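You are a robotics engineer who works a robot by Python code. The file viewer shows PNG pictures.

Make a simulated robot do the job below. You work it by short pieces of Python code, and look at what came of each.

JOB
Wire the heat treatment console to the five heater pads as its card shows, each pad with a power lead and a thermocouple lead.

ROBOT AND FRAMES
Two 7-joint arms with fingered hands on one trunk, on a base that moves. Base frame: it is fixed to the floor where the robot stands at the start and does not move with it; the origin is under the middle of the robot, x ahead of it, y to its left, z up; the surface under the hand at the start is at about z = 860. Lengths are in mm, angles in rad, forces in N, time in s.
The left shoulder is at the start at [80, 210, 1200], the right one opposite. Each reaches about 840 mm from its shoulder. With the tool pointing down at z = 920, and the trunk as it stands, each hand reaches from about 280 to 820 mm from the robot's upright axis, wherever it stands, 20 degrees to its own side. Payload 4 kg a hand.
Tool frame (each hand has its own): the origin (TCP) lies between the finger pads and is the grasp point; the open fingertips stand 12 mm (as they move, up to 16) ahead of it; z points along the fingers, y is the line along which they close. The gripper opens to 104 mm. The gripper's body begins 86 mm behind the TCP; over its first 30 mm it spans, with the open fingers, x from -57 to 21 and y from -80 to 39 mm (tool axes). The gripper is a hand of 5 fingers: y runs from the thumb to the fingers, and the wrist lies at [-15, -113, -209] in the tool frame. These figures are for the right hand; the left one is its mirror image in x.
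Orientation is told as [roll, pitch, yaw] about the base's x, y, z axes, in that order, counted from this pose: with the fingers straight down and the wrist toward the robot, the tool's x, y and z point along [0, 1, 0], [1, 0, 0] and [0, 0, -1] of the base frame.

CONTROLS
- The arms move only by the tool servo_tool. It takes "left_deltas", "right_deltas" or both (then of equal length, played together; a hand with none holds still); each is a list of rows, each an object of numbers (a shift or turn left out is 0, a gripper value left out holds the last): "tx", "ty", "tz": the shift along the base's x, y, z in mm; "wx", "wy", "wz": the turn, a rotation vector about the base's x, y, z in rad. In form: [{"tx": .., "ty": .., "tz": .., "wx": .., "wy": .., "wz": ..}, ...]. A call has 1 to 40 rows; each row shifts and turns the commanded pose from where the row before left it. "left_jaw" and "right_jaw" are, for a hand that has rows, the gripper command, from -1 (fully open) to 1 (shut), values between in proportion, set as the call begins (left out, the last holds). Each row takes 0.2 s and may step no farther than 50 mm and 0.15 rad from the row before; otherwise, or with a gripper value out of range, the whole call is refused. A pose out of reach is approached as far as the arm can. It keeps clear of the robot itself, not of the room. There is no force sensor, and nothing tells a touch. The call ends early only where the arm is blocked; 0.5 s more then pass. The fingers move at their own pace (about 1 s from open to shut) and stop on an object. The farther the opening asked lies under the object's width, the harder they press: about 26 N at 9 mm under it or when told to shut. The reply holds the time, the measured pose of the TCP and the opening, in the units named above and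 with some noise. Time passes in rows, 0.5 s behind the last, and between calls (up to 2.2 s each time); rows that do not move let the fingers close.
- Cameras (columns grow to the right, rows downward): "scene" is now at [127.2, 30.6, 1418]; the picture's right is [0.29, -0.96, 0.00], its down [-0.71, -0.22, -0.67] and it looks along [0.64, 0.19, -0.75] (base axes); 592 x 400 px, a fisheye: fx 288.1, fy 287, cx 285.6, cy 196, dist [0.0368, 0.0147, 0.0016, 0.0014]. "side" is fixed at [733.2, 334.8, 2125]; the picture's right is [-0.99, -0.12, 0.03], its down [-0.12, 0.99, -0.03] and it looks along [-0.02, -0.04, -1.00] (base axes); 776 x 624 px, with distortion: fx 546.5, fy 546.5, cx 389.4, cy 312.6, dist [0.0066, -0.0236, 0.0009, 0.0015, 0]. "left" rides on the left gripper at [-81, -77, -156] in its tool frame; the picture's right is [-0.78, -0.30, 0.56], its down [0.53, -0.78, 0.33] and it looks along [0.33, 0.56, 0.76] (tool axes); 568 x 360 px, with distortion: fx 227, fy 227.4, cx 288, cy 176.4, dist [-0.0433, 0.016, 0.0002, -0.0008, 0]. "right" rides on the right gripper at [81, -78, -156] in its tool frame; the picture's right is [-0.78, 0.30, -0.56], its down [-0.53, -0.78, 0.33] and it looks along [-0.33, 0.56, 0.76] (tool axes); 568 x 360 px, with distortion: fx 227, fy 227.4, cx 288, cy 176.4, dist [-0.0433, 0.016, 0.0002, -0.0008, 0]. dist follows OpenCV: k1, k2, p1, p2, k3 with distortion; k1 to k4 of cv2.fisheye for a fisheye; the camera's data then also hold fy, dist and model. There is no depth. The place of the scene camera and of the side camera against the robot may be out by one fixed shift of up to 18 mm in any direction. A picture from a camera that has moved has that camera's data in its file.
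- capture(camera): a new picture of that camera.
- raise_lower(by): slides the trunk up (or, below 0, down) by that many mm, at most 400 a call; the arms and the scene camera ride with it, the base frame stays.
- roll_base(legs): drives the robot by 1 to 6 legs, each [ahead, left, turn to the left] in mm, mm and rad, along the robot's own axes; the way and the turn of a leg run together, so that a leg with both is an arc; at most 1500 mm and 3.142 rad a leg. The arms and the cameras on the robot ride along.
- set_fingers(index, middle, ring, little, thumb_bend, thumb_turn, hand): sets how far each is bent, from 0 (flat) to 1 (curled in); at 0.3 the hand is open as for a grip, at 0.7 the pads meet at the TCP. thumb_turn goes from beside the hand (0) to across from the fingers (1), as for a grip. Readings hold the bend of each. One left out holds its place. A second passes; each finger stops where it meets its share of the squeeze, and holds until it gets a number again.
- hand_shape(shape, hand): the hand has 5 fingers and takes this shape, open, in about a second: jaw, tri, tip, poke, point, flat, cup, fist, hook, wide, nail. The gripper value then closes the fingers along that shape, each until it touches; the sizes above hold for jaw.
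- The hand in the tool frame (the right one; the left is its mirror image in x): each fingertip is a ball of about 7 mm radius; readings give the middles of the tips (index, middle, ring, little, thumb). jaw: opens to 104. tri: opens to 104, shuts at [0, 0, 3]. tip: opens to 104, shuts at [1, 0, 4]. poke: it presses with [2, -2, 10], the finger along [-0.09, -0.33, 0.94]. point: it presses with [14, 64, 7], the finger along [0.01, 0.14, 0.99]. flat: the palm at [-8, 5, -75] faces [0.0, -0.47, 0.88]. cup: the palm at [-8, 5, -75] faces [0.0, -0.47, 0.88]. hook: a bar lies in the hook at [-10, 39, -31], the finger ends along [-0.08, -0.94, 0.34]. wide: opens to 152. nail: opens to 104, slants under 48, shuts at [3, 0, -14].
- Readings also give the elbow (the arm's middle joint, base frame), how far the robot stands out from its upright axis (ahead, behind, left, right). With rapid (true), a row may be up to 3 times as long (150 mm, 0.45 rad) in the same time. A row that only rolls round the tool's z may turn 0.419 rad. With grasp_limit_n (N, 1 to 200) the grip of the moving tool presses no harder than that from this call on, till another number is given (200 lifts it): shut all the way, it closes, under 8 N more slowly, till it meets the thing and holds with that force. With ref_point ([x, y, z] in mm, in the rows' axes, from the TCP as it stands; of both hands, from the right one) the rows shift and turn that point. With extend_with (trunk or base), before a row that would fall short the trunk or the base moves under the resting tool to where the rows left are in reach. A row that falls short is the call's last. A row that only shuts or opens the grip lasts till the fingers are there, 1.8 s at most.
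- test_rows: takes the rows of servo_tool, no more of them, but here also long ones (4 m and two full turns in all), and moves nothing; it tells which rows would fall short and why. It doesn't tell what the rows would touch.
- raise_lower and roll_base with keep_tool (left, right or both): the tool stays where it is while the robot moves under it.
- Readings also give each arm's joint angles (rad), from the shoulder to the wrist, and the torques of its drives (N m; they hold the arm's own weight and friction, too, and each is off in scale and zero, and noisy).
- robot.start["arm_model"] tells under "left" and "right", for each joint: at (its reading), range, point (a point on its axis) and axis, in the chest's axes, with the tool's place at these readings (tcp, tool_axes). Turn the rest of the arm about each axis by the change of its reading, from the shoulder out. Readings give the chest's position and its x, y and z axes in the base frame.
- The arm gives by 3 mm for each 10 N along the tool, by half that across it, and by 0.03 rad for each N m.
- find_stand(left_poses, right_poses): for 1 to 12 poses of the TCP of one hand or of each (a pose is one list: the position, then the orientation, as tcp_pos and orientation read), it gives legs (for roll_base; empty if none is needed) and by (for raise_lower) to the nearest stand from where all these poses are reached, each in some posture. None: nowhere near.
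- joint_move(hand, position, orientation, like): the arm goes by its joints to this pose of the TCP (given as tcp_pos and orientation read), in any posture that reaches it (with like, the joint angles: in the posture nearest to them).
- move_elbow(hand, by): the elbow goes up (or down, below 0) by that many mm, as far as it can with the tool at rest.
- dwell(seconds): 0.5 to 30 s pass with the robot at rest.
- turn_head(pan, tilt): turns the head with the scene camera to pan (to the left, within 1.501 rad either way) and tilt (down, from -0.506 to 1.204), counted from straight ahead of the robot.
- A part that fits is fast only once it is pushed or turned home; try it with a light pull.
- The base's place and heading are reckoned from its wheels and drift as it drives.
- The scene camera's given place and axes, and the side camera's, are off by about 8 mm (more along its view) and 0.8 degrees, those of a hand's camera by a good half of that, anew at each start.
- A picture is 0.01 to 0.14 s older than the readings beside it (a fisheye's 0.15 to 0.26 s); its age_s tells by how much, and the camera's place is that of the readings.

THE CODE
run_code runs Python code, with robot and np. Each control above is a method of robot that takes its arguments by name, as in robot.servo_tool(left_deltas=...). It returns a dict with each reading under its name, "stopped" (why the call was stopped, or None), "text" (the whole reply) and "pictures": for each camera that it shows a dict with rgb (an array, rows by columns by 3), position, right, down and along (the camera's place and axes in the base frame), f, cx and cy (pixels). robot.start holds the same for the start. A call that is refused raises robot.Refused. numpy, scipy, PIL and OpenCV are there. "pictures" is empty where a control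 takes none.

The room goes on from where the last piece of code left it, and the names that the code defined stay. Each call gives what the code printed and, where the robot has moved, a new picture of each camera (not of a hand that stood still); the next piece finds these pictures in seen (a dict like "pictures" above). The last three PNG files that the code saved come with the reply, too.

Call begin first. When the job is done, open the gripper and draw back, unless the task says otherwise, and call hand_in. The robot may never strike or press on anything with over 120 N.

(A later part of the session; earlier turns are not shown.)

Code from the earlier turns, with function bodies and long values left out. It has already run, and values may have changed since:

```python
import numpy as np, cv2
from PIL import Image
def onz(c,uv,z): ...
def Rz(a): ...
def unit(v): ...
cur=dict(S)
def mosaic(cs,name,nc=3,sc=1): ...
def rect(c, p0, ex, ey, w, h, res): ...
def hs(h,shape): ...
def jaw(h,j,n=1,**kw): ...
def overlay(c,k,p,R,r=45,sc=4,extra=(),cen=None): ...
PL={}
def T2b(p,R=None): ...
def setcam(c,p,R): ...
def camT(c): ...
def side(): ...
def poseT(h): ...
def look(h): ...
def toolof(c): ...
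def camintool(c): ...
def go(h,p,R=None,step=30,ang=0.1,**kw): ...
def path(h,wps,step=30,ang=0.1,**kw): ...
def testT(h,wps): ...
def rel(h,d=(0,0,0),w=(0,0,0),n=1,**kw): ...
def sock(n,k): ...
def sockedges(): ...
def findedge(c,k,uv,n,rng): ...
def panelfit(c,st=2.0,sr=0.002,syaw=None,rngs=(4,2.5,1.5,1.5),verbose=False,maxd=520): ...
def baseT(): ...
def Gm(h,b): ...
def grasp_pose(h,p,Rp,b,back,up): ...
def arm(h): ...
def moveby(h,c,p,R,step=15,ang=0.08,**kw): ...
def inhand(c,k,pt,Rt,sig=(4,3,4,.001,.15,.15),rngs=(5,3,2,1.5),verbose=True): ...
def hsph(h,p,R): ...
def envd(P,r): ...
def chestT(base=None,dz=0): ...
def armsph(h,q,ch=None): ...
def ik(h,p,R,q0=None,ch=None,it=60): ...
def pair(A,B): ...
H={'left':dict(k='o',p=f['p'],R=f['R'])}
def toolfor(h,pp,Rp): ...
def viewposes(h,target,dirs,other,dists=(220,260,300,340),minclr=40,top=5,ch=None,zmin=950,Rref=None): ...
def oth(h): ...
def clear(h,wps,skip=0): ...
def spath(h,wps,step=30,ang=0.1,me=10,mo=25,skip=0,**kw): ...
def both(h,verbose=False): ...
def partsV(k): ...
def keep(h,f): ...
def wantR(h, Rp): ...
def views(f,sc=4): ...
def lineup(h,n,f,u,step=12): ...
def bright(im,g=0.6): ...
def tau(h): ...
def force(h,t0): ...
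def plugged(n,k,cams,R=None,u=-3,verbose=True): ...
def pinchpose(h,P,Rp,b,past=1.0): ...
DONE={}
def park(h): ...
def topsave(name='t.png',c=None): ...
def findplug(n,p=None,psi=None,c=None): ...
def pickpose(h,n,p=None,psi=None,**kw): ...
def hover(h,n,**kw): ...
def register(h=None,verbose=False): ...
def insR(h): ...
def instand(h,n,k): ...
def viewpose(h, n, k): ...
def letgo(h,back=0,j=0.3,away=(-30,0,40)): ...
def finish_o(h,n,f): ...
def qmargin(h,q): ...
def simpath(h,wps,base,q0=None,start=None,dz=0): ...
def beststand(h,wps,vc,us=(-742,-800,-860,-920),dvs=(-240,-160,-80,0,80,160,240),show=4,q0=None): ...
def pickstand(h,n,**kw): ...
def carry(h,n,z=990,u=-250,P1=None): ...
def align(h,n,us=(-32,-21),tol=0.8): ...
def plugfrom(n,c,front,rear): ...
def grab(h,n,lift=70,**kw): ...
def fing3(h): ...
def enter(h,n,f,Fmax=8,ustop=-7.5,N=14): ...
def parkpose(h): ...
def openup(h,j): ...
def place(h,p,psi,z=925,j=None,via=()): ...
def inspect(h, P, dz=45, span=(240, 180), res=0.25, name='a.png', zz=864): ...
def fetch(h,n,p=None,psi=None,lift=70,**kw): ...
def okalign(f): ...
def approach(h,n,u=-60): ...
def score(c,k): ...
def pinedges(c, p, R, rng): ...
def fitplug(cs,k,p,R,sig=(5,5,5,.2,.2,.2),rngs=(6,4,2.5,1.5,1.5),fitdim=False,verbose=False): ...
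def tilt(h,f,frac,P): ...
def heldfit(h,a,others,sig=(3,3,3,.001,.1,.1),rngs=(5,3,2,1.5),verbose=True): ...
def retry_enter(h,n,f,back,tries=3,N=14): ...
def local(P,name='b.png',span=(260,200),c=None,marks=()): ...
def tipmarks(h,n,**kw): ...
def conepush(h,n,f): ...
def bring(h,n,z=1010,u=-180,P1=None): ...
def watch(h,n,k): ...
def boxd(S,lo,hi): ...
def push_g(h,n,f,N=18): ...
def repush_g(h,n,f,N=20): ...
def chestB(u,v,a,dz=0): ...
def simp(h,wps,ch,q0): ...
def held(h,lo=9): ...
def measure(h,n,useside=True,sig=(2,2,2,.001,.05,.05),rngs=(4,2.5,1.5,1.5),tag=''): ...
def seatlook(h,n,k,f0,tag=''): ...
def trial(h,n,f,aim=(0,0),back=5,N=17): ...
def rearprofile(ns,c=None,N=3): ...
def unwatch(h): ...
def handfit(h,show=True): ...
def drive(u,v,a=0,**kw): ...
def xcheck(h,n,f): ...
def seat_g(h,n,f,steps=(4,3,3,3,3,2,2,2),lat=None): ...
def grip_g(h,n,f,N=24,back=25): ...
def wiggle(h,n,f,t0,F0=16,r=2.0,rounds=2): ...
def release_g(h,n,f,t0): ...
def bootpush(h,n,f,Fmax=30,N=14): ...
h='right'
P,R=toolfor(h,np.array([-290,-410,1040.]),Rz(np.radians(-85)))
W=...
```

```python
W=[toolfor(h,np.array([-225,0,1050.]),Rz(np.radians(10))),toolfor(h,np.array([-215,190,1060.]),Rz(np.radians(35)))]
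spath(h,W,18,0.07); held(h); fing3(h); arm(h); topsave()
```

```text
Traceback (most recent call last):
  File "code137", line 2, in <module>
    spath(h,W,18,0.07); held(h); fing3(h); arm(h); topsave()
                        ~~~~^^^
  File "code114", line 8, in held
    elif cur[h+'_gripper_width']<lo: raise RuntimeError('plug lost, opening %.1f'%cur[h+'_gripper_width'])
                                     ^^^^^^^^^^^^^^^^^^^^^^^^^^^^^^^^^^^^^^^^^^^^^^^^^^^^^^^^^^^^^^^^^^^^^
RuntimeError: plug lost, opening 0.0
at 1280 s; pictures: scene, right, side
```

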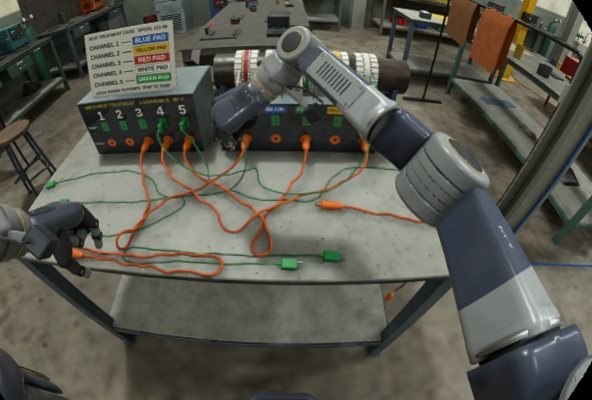

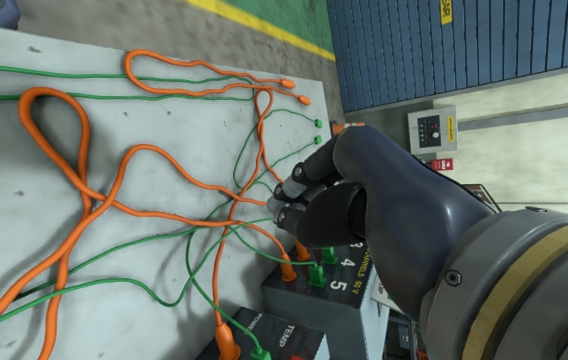

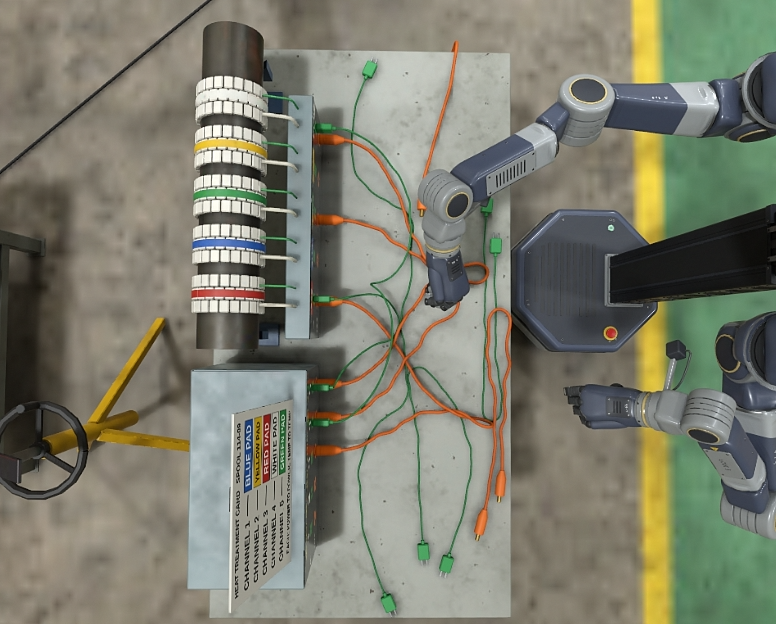

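```python
c=side(); local((-250,-150),span=(560,260),c=c)
s1=seen['scene']['rgb']; Image.fromarray(s1[180:330,300:470]).resize((1020,900),Image.BICUBIC).save('a.png')
print(onz(c,np.array([421.,211.]),871))
```

```text
[-232.482  -29.303  871.   ]
at 1283 s; pictures: b.png, a.png
```

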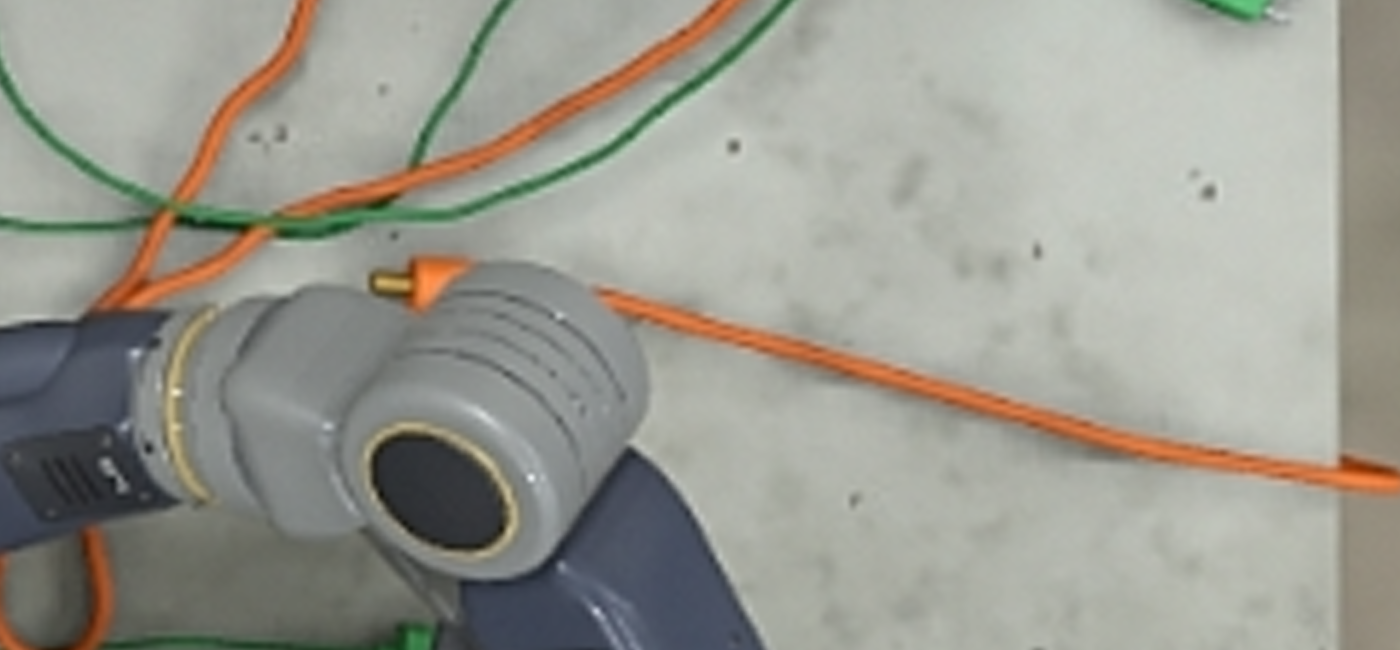

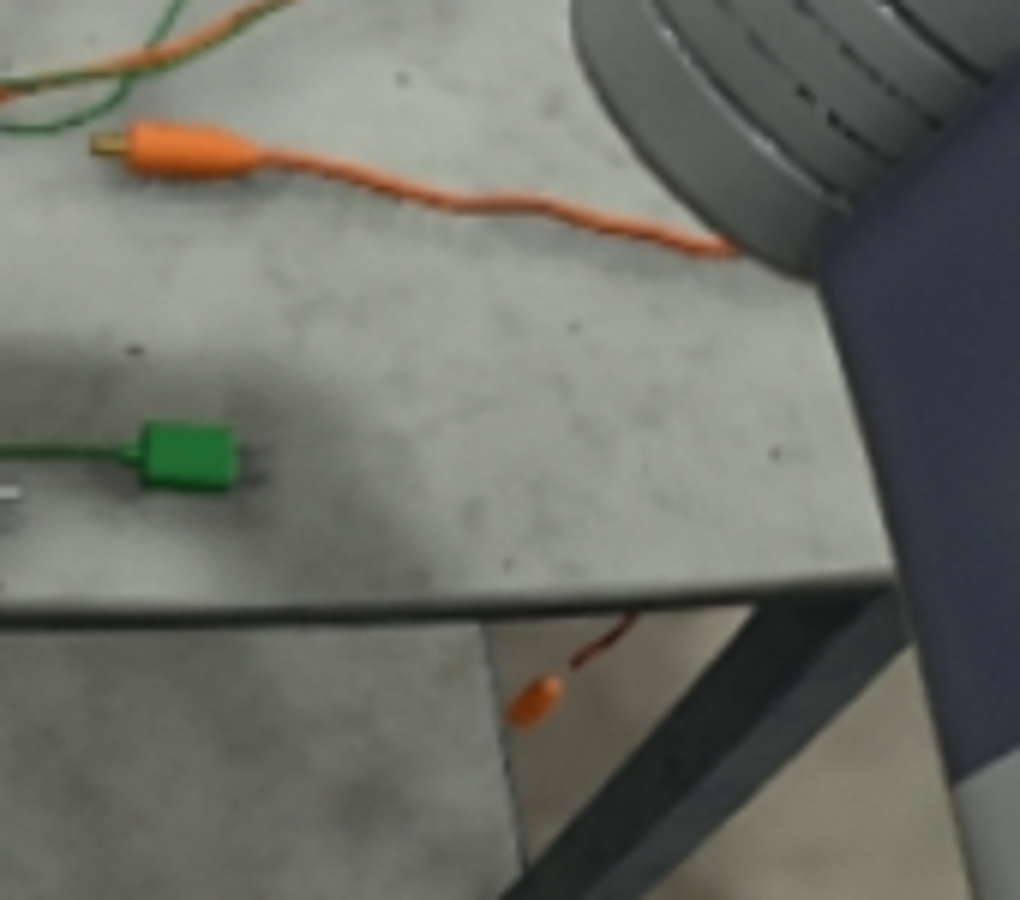

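```python
def facev(img_c):
    im=rect(img_c,np.array([-233,-30,871.]),np.array([0,-1.,0]),np.array([-1.,0,0]),60,30,0.2)[0].astype(float)
    s=(im[...,0]-im[...,2])[30:55].mean(0); i=np.argmax(s>(s.min()+s.max())/2); return -30+30-i*0.2
c0=dict(c); c0['rgb']=seen['side']['rgb']; c2=side()
print(facev(c0),facev(c),facev(c2))
```

```text
-33.4 -33.4 -33.4
at 1285 s; pictures: none, as the robot has not moved
```

```python
jaw('right',0.3); park('right'); h='left'
fetch(h,'o1b',(-233,-35),88,lift=40,N=12)
```

```text
o1b at [-233.2  -34.3  871. ] psi 86 [(40, 42)] 0.06
  stand -800 -346 margin 0.52 [ 0.87  1.26 -1.77  1.6   0.46 -1.23  0.79]
  stand -860 -346 margin 0.69 [ 0.72  1.28 -1.7   1.33  0.54 -1.13  0.7 ]
base [-801. -350.] -0.02 
registered left [-0.3  1.6] 10.1 270
left q [0.895, 1.314, -1.669, 1.676, 0.536, -1.311, 0.702] elbow [-549.   96. 1131.] wrist [-356. -138. 1115.] tcp [-236.4  -62.2  920.1]
  own view [-233.8  -33.8  871. ] 85.1 [(87, 92)] 0.12
  own view [-232.4  -35.4  871. ] 84.8 [(89, 96)] 0.21
  tcp off [-0.3 -0.4  1.4] in hand [24.  -0.1 17.7]
   tri 15.1 [-9.0, 13.0, 4.7] [9.7, 11.0, 4.7] [0.3, -19.8, 2.6]
   tri 13.2 [-9.0, 13.0, 4.7] [8.1, 12.5, 5.0] [0.3, -19.8, 2.6]
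at 1311 s; pictures: scene, right, left, side, a.png
```

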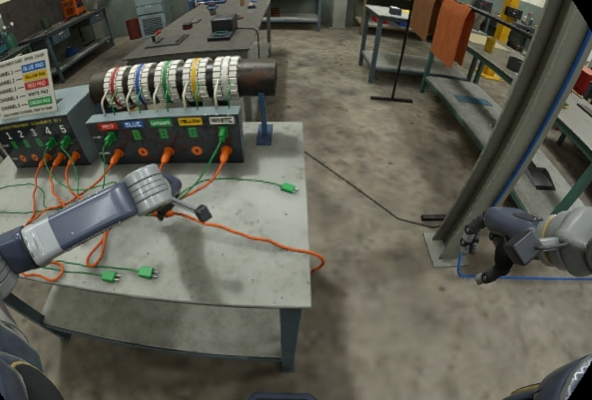

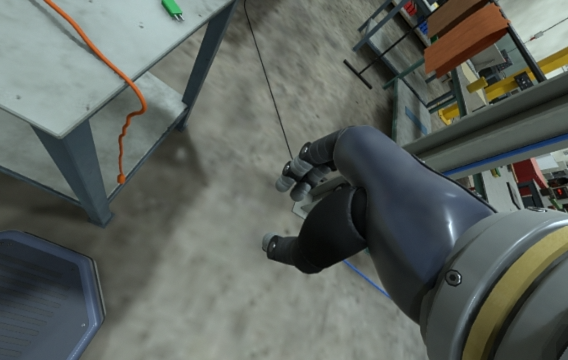

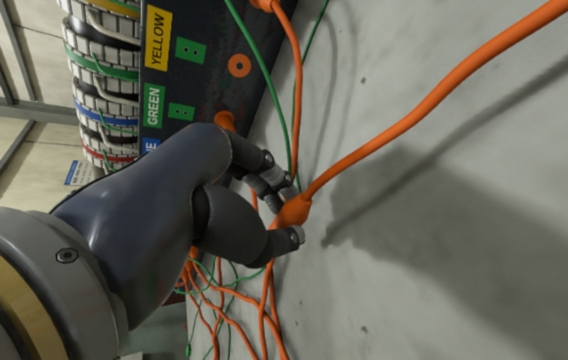

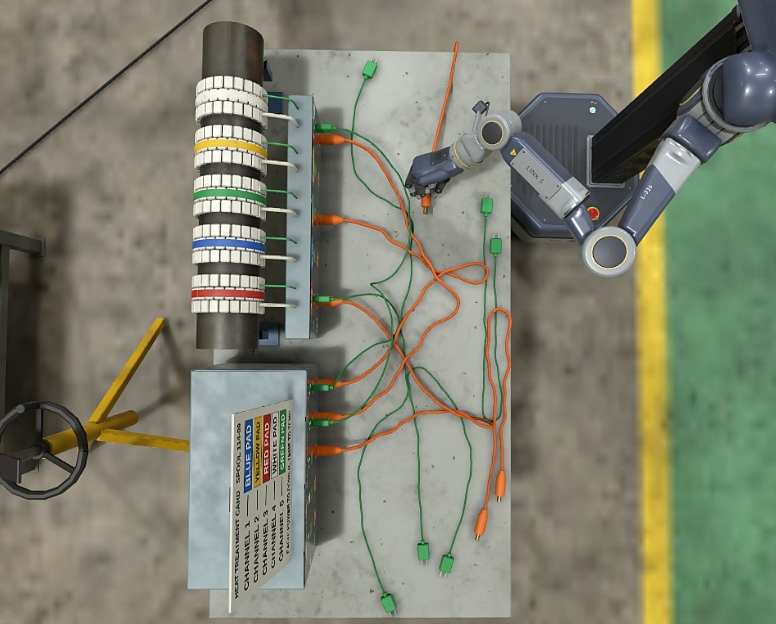

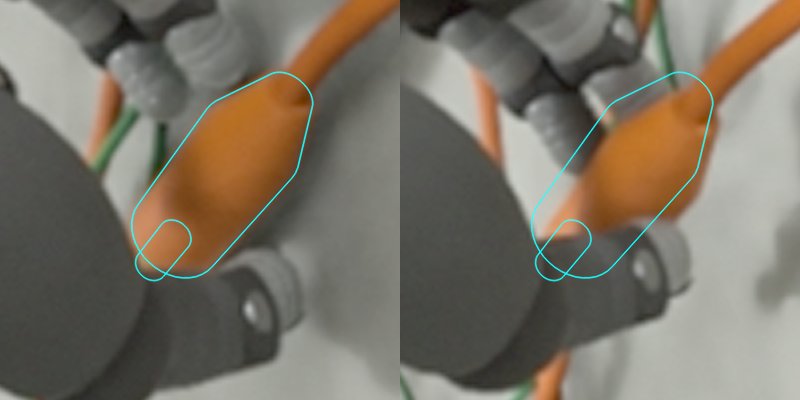

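```python
def ofit(h,show=False):
    c=look(h); g=inhand(c,'o',H[h]['p'],H[h]['R'],sig=(3,3,3,.001,.12,.12),verbose=False)[0]; T=np.array(cur[h+'_fingertips'])[[0,1,4]]
    ax=g['R'][:,0]; up=unit(np.array([0,0,-1.])+ax*ax[2]); 
    print('   in hand',g['p'].round(1),ax.round(2),g['n'],'%.2f'%g['med'],'tips along',((T-g['p'])@ax).round(0),'above axis',((T-g['p'])@up).round(1),'w',cur[h+'_gripper_width'])
    if g['n'][0][0]>35 and g['med']<0.3: H[h]['p'],H[h]['R']=g['p'],g['R']
    if show: mosaic([bright(overlay(camintool(c),'o',g['p'],g['R'],55,5))],'b.png',1)
ofit(h)
rel(h,[-5,40,30],n=5); held(h); ofit(h)
for i in range(2):
    b=baseT()[0]; drive(b[0]+10,b[1]+130); held(h); ofit(h,True)
topsave()
```

```text
in hand [26.4 -3.2 22.5] [ 0.89 -0.05  0.45] [(61, 96)] 0.08 tips along [-40. -25. -31.] above axis [-0.2  7.1  6.7] w 13.2
   in hand [25.  -3.3 20.8] [ 0.92 -0.05  0.4 ] [(59, 100)] 0.09 tips along [-38. -22. -29.] above axis [0.8 9.1 6.2] w 13.3
base [-789. -227.] -0.01 
   in hand [24.5 -0.9 24.7] [ 0.89 -0.    0.46] [(61, 95)] 0.07 tips along [-39. -24. -32.] above axis [ 1.8 11.   8.4] w 12.2
base [-778.  -95.] -0.01 
   in hand [25.2 -1.7 24.4] [ 0.9  -0.03  0.44] [(54, 96)] 0.13 tips along [-39. -24. -31.] above axis [ 2.1 10.9  8.8] w 12.2
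at 1318 s; pictures: scene, right, left, side, b.png, t.png
```

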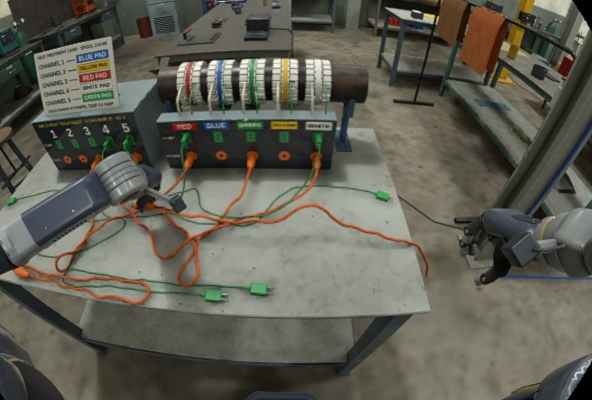

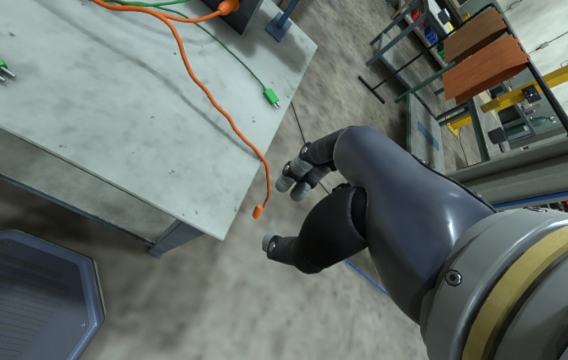

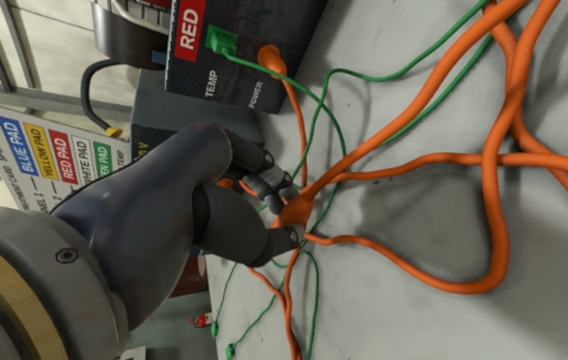

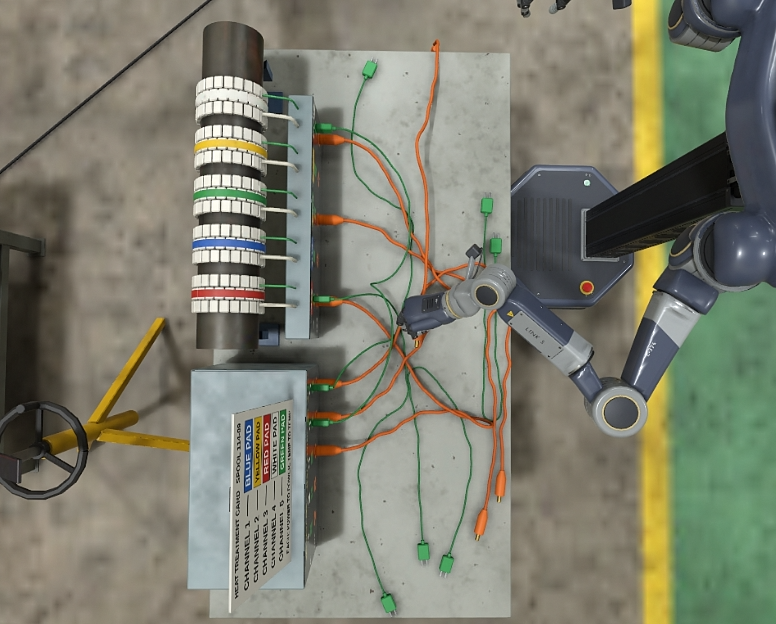

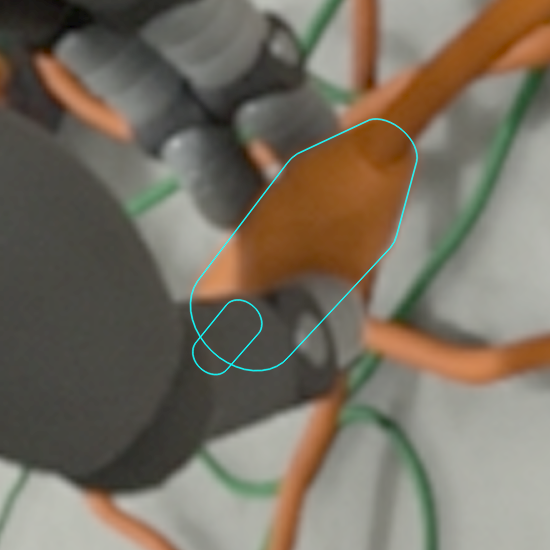

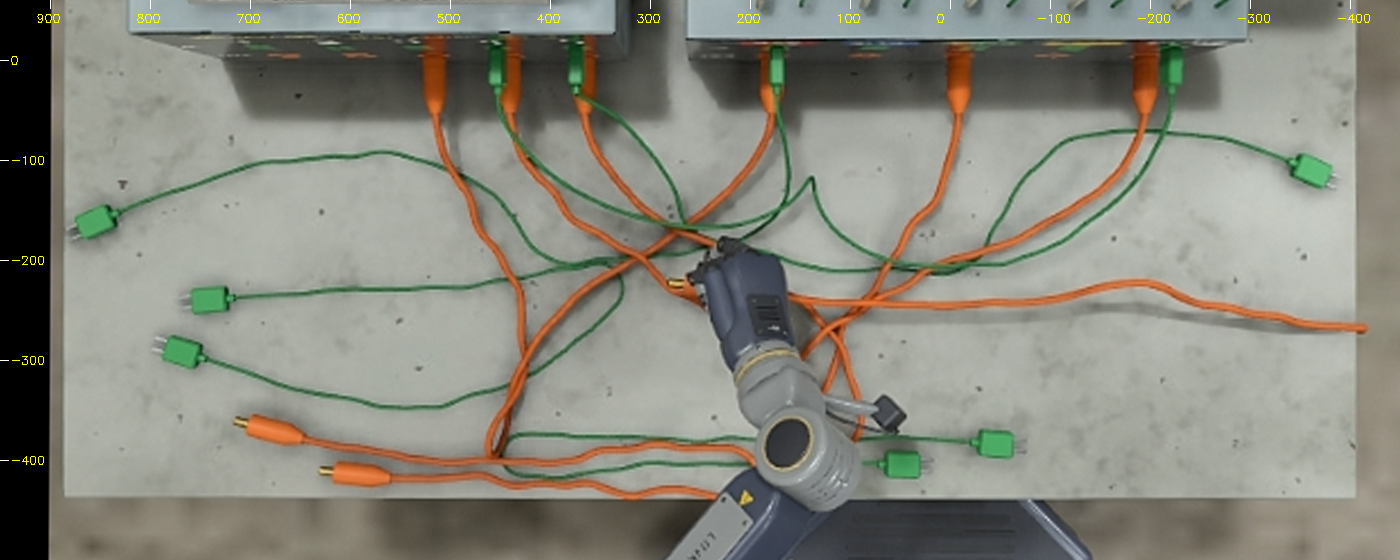

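```python
for i in range(3):
    b=baseT()[0]; drive(b[0]+3,b[1]+105); held(h); ofit(h,True)
topsave()
```

```text
base [-780.    8.] -0.01 
   in hand [24.2  0.5 26.6] [0.87 0.03 0.5 ] [(55, 92)] 0.14 tips along [-40. -24. -33.] above axis [ 3.3 12.   8.5] w 12.3
base [-777.  113.] -0.01 
   in hand [25.2 -0.5 26.2] [ 0.88 -0.01  0.48] [(56, 93)] 0.10 tips along [-41. -25. -33.] above axis [ 3.3 10.4  8.9] w 12.6
base [-770.  221.] -0.01 
Traceback (most recent call last):
  File "code142", line 2, in <module>
    b=baseT()[0]; drive(b[0]+3,b[1]+105); held(h); ofit(h,True)
                                          ~~~~^^^
  File "code114", line 8, in held
    elif cur[h+'_gripper_width']<lo: raise RuntimeError('plug lost, opening %.1f'%cur[h+'_gripper_width'])
                                     ^^^^^^^^^^^^^^^^^^^^^^^^^^^^^^^^^^^^^^^^^^^^^^^^^^^^^^^^^^^^^^^^^^^^^
RuntimeError: plug lost, opening 0.1
at 1327 s; pictures: scene, right, left, side, b.png
```

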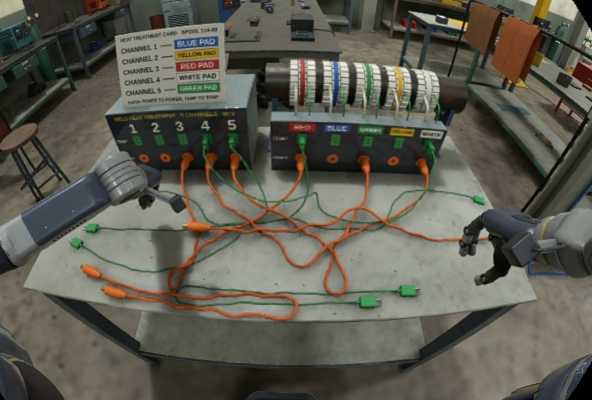

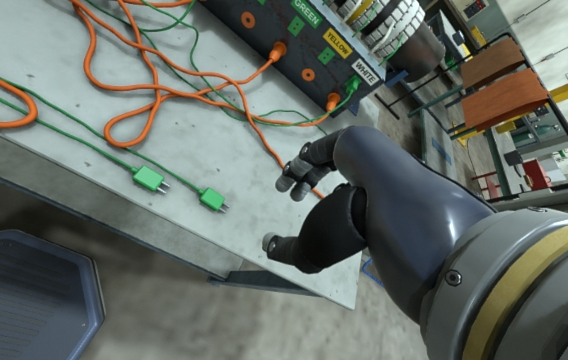

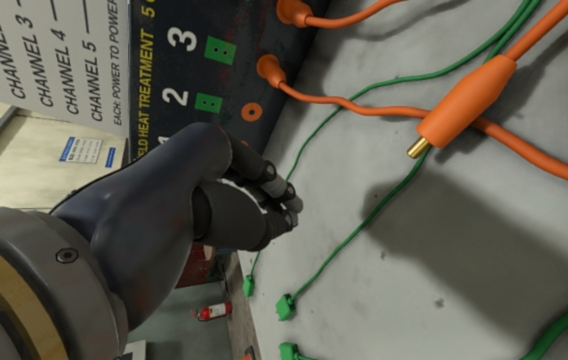

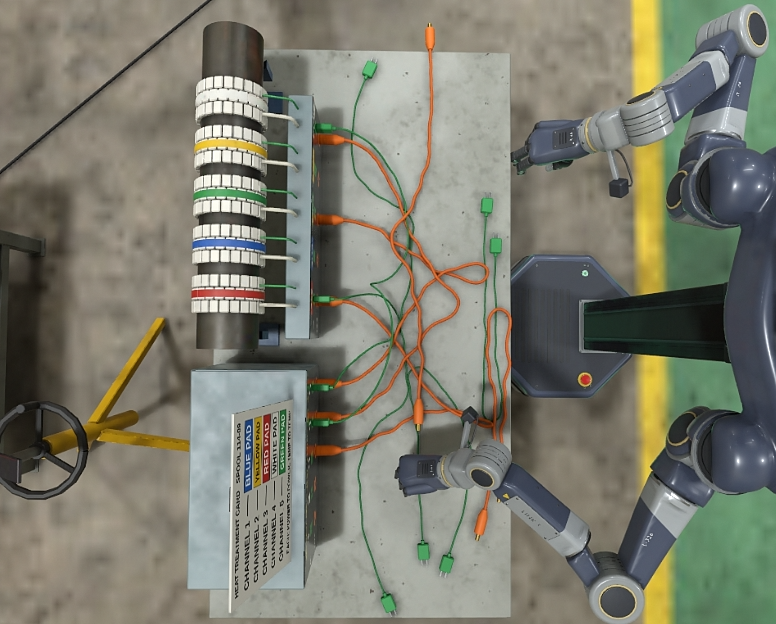

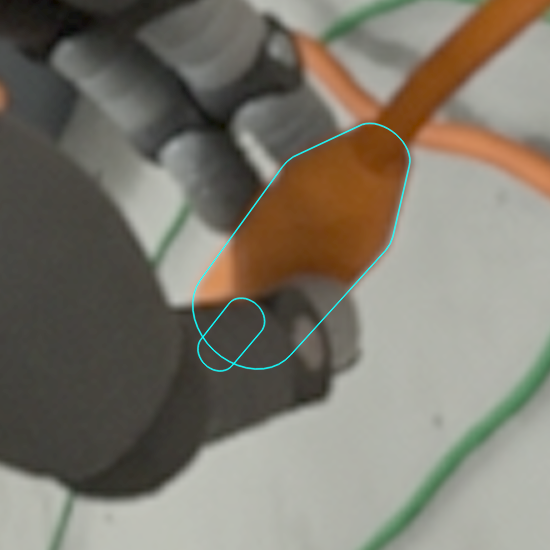

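```python
jaw('left',0.3); park('left'); c=side(); local((-255,-400),span=(240,160),c=c)
g=fitplug([c],'o',np.array([-255,-460,866.]),Rz(np.radians(-91)),(8,8,.01,.001,.01,.1),rngs=(5,3,2,1.5,1.5)); print(g['p'],g['R'][:,0],g['n'],g['med'])
PL['o1a']['T']=(g['p'],np.arctan2(g['R'][1,0],g['R'][0,0])); h='right'
st=pickstand(h,'o1a'); drive(*st); register('left')
hs(h,'tri'); jaw(h,0.2); gp,gR=pickpose(h,'o1a'); spath(h,[(gp+[0,0,120],gR),(gp+[0,0,60],gR)],35,0.12)
a=look(h); c=side(); g=fitplug([a,c],'o',g['p'],g['R'],(6,6,12,.001,.3,.1),rngs=(12,9,6,4,2.5,1.5,1.5)); print(g['p'],g['R'][:,0],g['n'],g['med'])
mosaic([bright(overlay(a,'o',g['p'],g['R'],70,4)),bright(overlay(c,'o',g['p'],g['R'],28,10))],'a.png',2)
```

```text
[-250.481 -460.053  865.959] [ 0.019 -1.    -0.002] [(42, 43)] 0.13381104316515874
  stand -800 -142 margin 0.49 [ 0.8   1.41 -1.93  1.62  0.54 -1.21  1.  ]
  stand -860 -142 margin 0.57 [ 0.68  1.39 -1.86  1.36  0.62 -1.12  0.87]
base [-801. -154.] -0.00 
registered left [-2.5  2.6] 4.3 213
[-250.97  -464.747  853.665] [ 0.011 -0.981 -0.193] [(76, 79), (23, 40)] 0.10992198772057173
at 1338 s; pictures: scene, right, left, side, b.png, a.png
```

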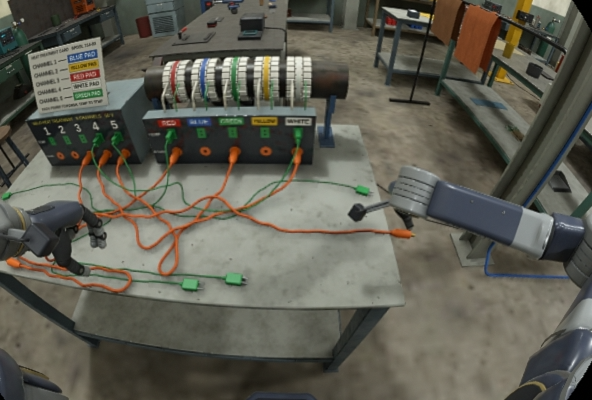

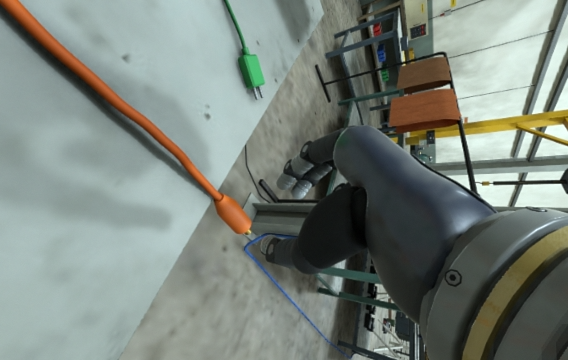

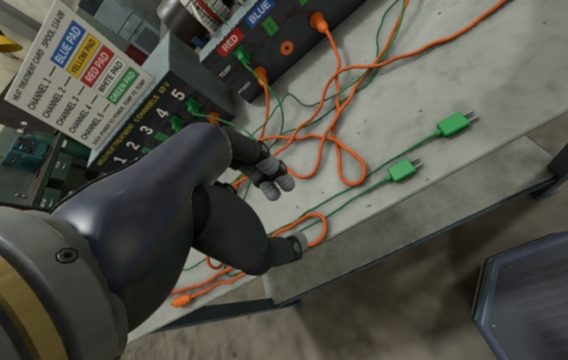

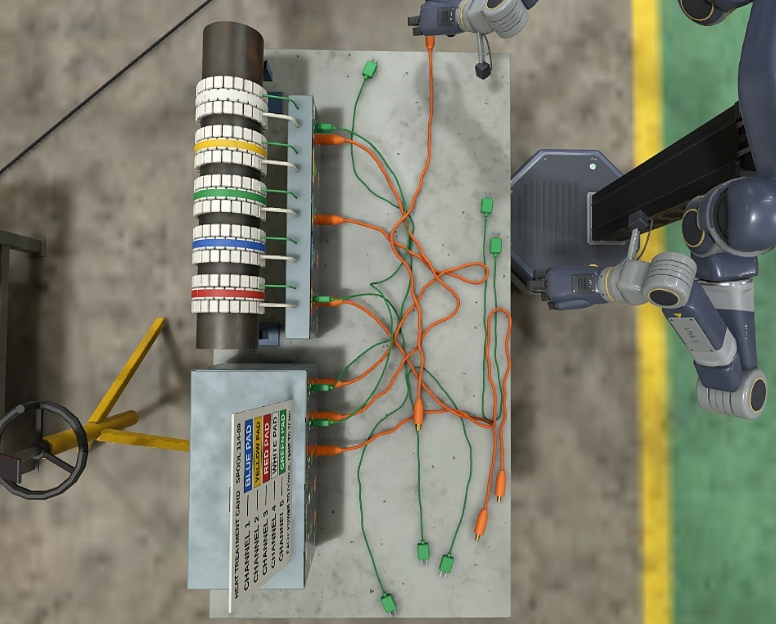

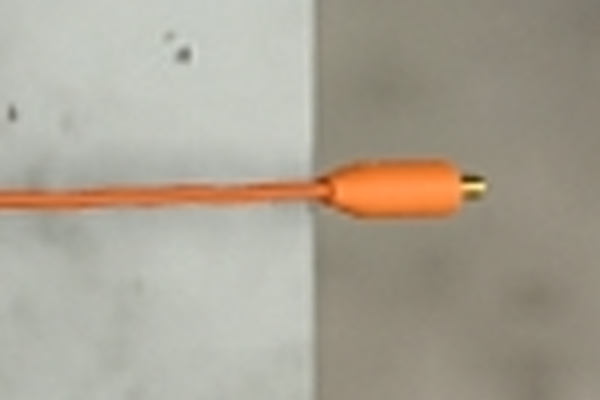

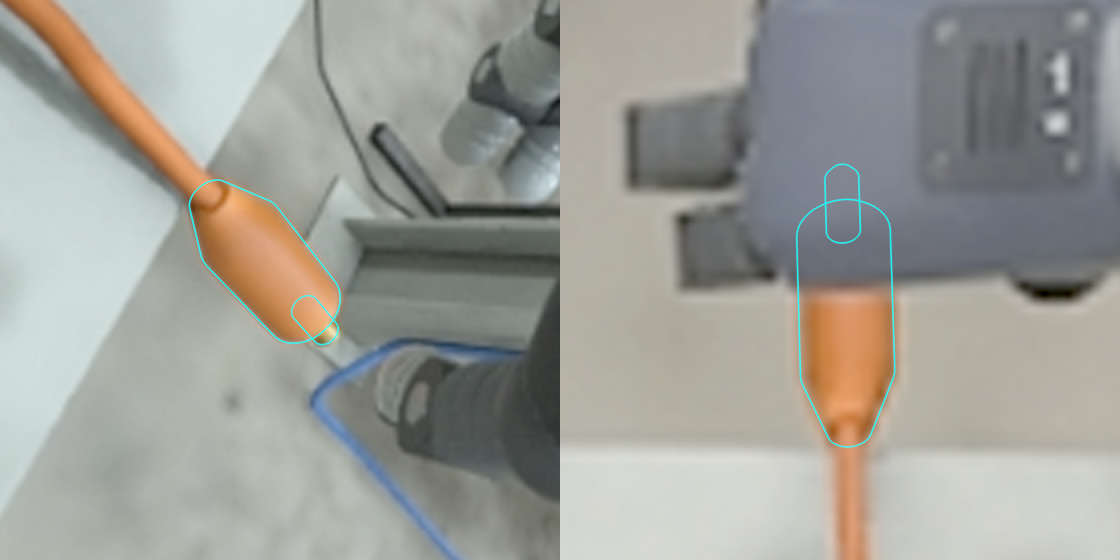

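```python
def frame(ax):
    ax=unit(np.array(ax)); y=unit(np.cross([0,0,1.],ax)); return np.array([ax,y,np.cross(ax,y)]).T
def grab3(h,nm,g,up=1.0,back=27,b=27,N=12,lift=60,wside=True):
    def tp_(g):
        Rp=frame(g['R'][:,0]); return g['p']+Rp@[-back,0,up],Rp@Gm(h,np.radians(b)).T
    c=look(h); gp,gR=tp_(g); moveby(h,c,gp-gR@[0,0,25],gR,10,0.06)
    for dz in (8,0):
        c=look(h); g=fitplug([c],'o',g['p'],frame(g['R'][:,0]),(1.5,1.5,1.5,.001,.04,.04),rngs=(5,3,2,1.5,1.5)); print('  own',g['p'].round(1),g['R'][:,0].round(2),g['n'],'%.2f'%g['med'])
        if g['n'][0][0]<0.5*g['n'][0][1] or g['med']>0.4: raise RuntimeError('own view poor')
        gp,gR=tp_(g); moveby(h,c,gp-gR@[0,0,dz],gR,6)
    c=look(h); g=fitplug([c],'o',g['p'],frame(g['R'][:,0]),(1.5,1.5,1.5,.001,.04,.04),rngs=(3,2,1.5,1.5)); gp,gR=tp_(g); e=gp-toolof(c)[0]
    if np.abs(e).max()>0.9:
        rel(h,e); c=look(h); g=fitplug([c],'o',g['p'],frame(g['R'][:,0]),(1.5,1.5,1.5,.001,.04,.04),rngs=(3,2,1.5,1.5)); gp,gR=tp_(g)
    tp,tR=toolof(c); H[h]=dict(k='o',n=nm,p=tR.T@(g['p']-tp),R=tR.T@frame(g['R'][:,0])); print('  tcp off',(tp-gp).round(1),'in hand',H[h]['p'].round(1))
    im=bright(overlay(c,'o',g['p'],g['R'],50,4))
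    jaw(h,1.0,2,grasp_limit_n=N); fing3(h); held(h); ofit(h)
    rel(h,[0,0,15],n=3); rel(h,[0,0,lift-15],n=3); fing3(h); held(h); ofit(h)
    mosaic([im,bright(overlay(camintool(look(h)),'o',H[h]['p'],H[h]['R'],50,4))],'a.png',2)
grab3(h,'o1a',g,up=1.0)
```

```text
own [-249.6 -466.   853.3] [ 0.01 -0.98 -0.19] [(85, 89)] 0.11
  own [-249.5 -467.   853. ] [ 0.01 -0.99 -0.17] [(91, 95)] 0.13
  tcp off [-0.2  0.3  0.1] in hand [-23.3   0.5  14.4]
   tri 13.2 [8.9, 12.4, 3.4] [-8.9, 14.6, 4.2] [-0.8, -16.1, 2.8]
   in hand [-21.3   7.3  19.3] [-0.82  0.12  0.56] [(71, 86)] 0.26 tips along [-33. -18. -29.] above axis [-3.3  6.1  0.3] w 13.2
   tri 13.2 [8.9, 12.4, 3.4] [-8.9, 14.6, 4.2] [-0.8, -16.1, 2.8]
   in hand [-22.4   9.   21.5] [-0.83  0.12  0.55] [(74, 86)] 0.33 tips along [-35. -20. -31.] above axis [-1.5  7.6  2. ] w 13.2
at 1346 s; pictures: scene, right, side, a.png
```

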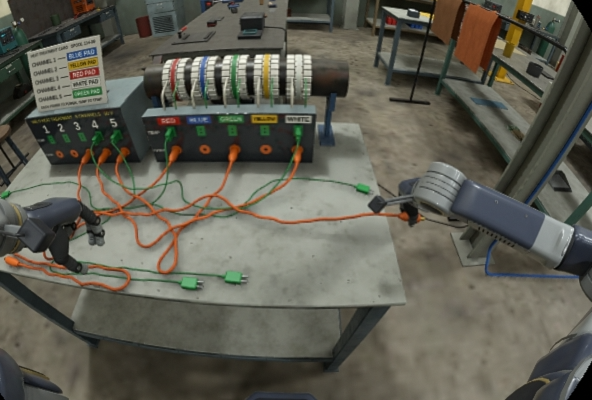

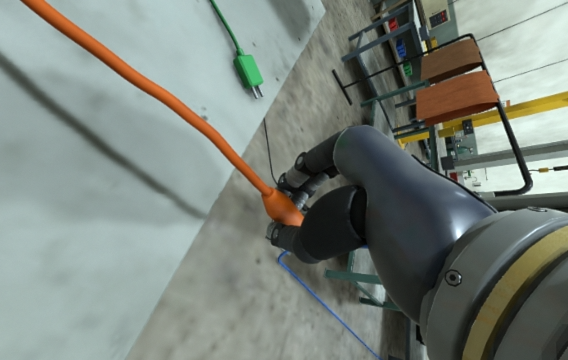

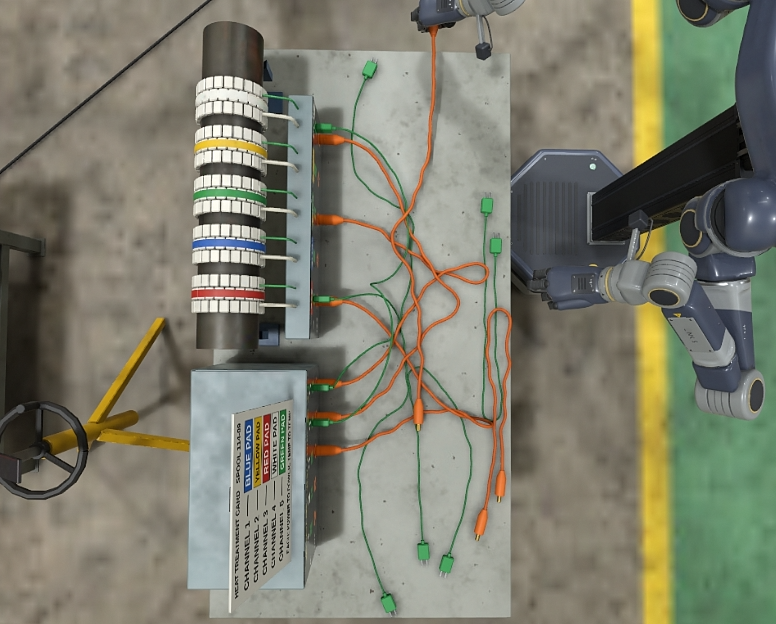

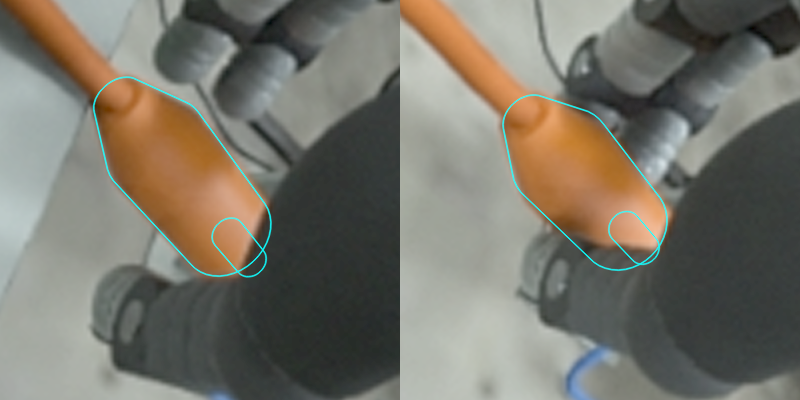

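```python
def ofit(h,show=False):
    c=look(h); ct=camintool(c); T=np.array(cur[h+'_fingertips'])[[0,1,4]]
    g=fitplug([ct],'o',H[h]['p'],H[h]['R'],(3,3,3,.001,.1,.1),rngs=(6,4,2.5,1.5)); ax=g['R'][:,0]
    m=(T[0]+T[1])/4+T[2]/2; q=g['p']+ax*((m-g['p'])@ax); r=unit(q-ct['position']); p=g['p']+r*(m[1]-q[1])/r[1]
    up=unit(np.array([0,0,-1.])+ax*ax[2])
    print('   in hand',p.round(1),ax.round(2),g['n'],'%.2f'%g['med'],'ray corr %.1f'%((m[1]-q[1])/r[1]),'tips along',((T-p)@ax).round(0),'above axis',((T-p)@up).round(1),'w',cur[h+'_gripper_width'])
    if g['n'][0][0]>35 and g['med']<0.4: H[h]['p'],H[h]['R']=(p+g['p'])/2,g['R']
    if show: mosaic([bright(overlay(ct,'o',g['p'],g['R'],55,5))],'b.png',1)
ofit(h); n='yellow'
for P,ps in (((-270,-380,950),-80),((-280,-290,965),-55),((-255,-200,975),-28),((-200,-120,975),0)):
    spath(h,[toolfor(h,np.array(P,float),Rz(np.radians(ps)))],15,0.06); held(h); ofit(h,True)
topsave(); arm(h)
```

```text
in hand [-16.4   2.3   8.6] [-0.83  0.12  0.55] [(76, 86)] 0.32 ray corr -15.8 tips along [-23.  -7. -18.] above axis [-8.5  0.6 -5. ] w 13.2
   in hand [-16.1   2.3   8.8] [-0.81  0.13  0.57] [(72, 85)] 0.30 ray corr -13.1 tips along [-22.  -7. -18.] above axis [-8.5  0.9 -5.2] w 13.1
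   in hand [-14.9   1.4   7.2] [-0.8   0.12  0.59] [(72, 84)] 0.31 ray corr -13.9 tips along [-20.  -5. -16.] above axis [-10.5   0.1  -6.3] w 13.9
   in hand [-14.6   1.3   6.9] [-0.79  0.12  0.6 ] [(73, 85)] 0.28 ray corr -12.7 tips along [-19.  -4. -15.] above axis [-10.7   0.   -6.5] w 14.0
   in hand [-14.9   1.6   6.9] [-0.79  0.13  0.6 ] [(75, 84)] 0.37 ray corr -12.6 tips along [-20.  -5. -16.] above axis [-10.8  -0.   -6.8] w 13.9
right q [0.382, 1.691, -1.89, 1.562, 1.049, -0.475, -0.063] elbow [-450. -490. 1244.] wrist [-352. -223. 1149.] tcp [-220.4 -122.3  974.1]
at 1355 s; pictures: scene, right, side, b.png, t.png
```

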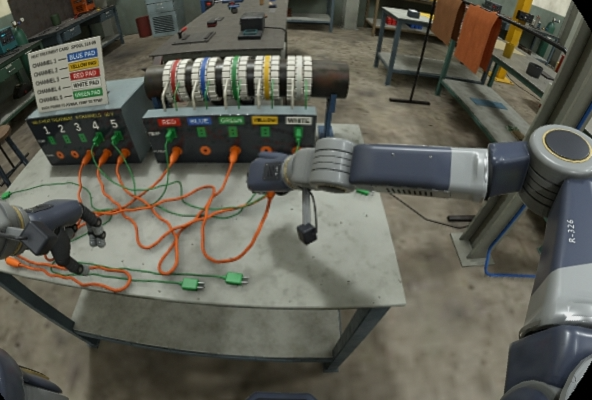

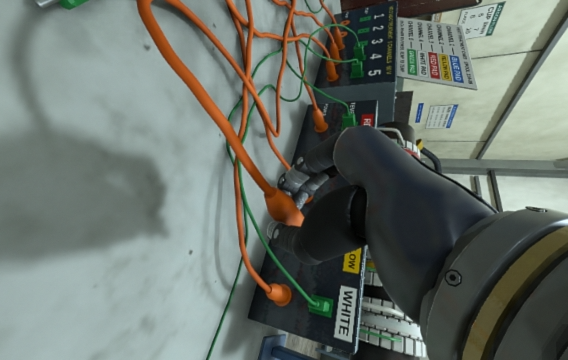

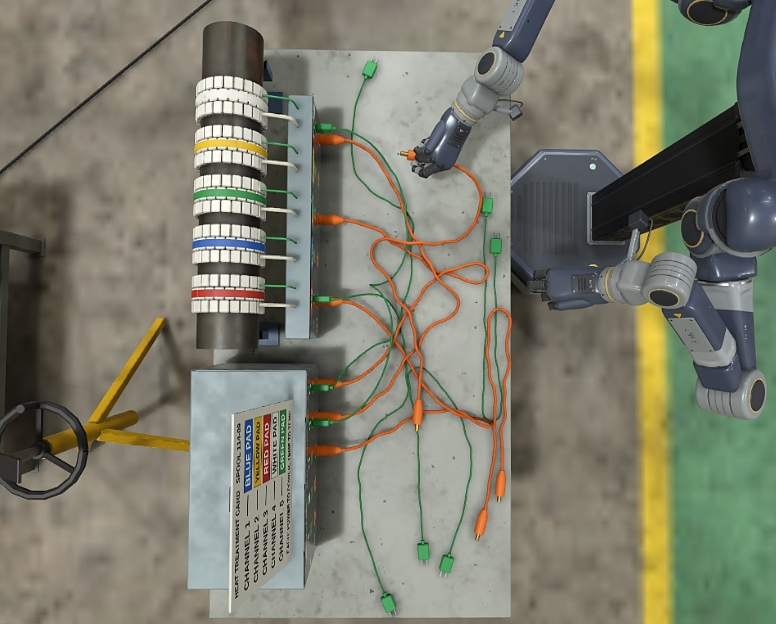

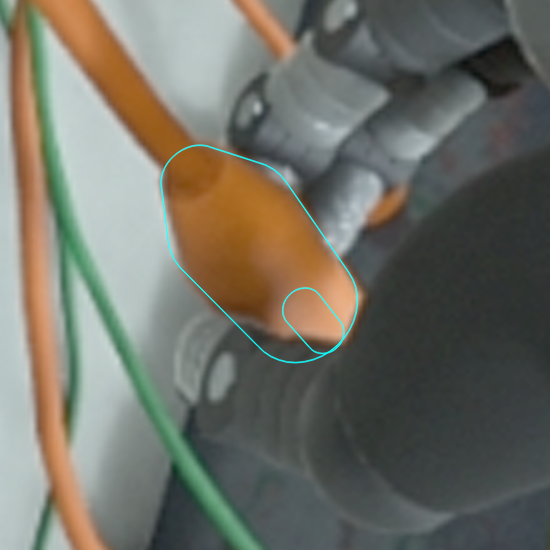

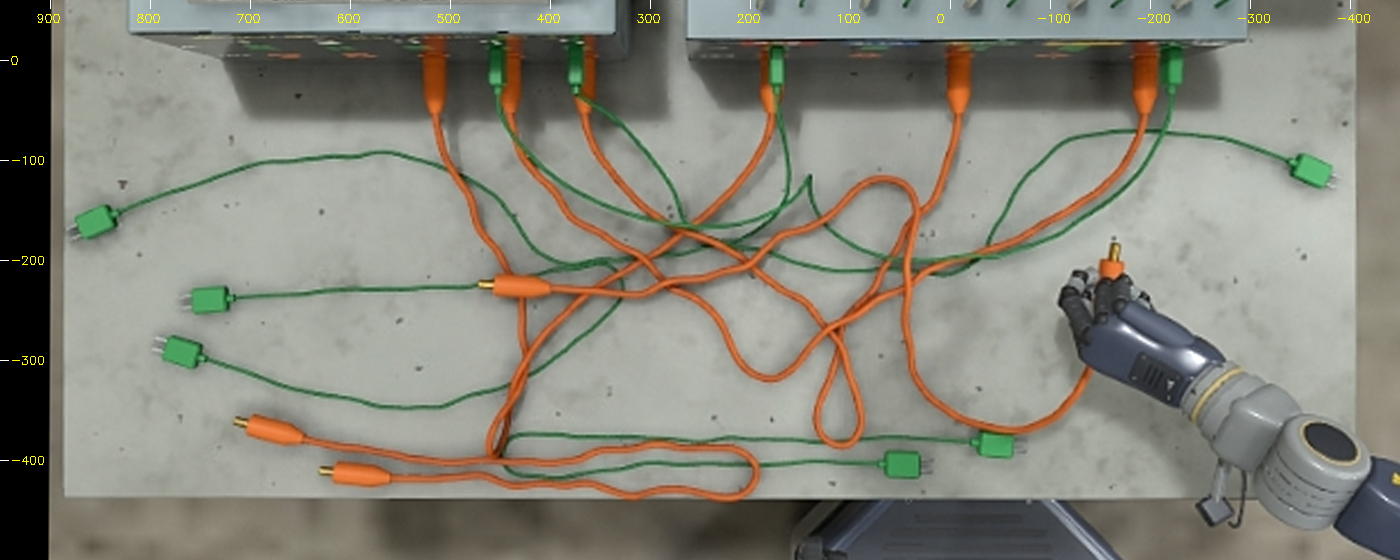

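```python
f=bring(h,n,z=975,u=-180); fing3(h)
```

```text
tri 14.2 [0.67, 0.64, 1.0, 1.0, 0.63, 1.0] [[8.5, 10.2, 4.3], [-8.9, 14.6, 4.2], [-25.3, -3.6, -64.6], [-37.7, -5.3, -70.9], [-0.8, -16.1, 2.8]]
base [-778.  -62.] -0.00 
base [-737.   91.] -0.01 
registered left [0.7 0.2] -1.1 243
tri 14.2 [0.67, 0.64, 1.0, 1.0, 0.63, 1.0] [[8.5, 10.2, 4.3], [-7.8, 14.7, 3.0], [-25.3, -3.6, -64.6], [-37.7, -5.3, -70.9], [1.0, -15.8, 2.6]]
registered left [2.  0.1] -3.2 100
right q [0.813, 1.258, -1.573, 1.262, 1.672, -0.648, -1.417] elbow [-479. -339. 1110.] wrist [-216. -192. 1085.] tcp [-82.4 -92.4 909.6]
 face [-58.3  -8.    4.2] tip [-43.6 -10.5   5.3] ang [ 0.  -4.1 -9.5] in hand [-22.9  -1.3  11.9] [-0.837 -0.032  0.546] tcp [-83.3 -93.3 909.5] [(58, 95), (33, 94), (13, 44)] 0.13 w 14.5
 face [-30.4  -0.6  -1.3] tip [-15.4  -0.4  -1.6] ang [-0.   1.1  0.8] in hand [-22.6  -1.   12.2] [-0.826 -0.017  0.563] tcp [-56.  -90.3 906.2] [(56, 94), (34, 102), (10, 44)] 0.17 w 14.5
 face [-21.    0.8  -0.4] tip [-6.   1.2 -0.5] ang [-0.   0.5  1.6] in hand [-23.   -0.2  12.6] [-0.825  0.011  0.566] tcp [-47.2 -89.4 906.9] [(58, 93), (36, 105), (6, 44)] 0.21 w 14.5
 face [-21.1  -0.1   0.7] tip [-6.2  0.4  0.7] ang [-0.   0.3  2.1] in hand [-22.8  -0.   12.1] [-0.826  0.018  0.563] tcp [-46.8 -90.5 907.7] [(58, 93), (36, 105), (6, 44)] 0.17 w 14.6
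   tri 14.6 [9.1, 10.8, 3.7] [-9.8, 15.3, 3.9] [-0.9, -16.0, 3.1]
at 1378 s; pictures: scene, right, left, side, a.png
```

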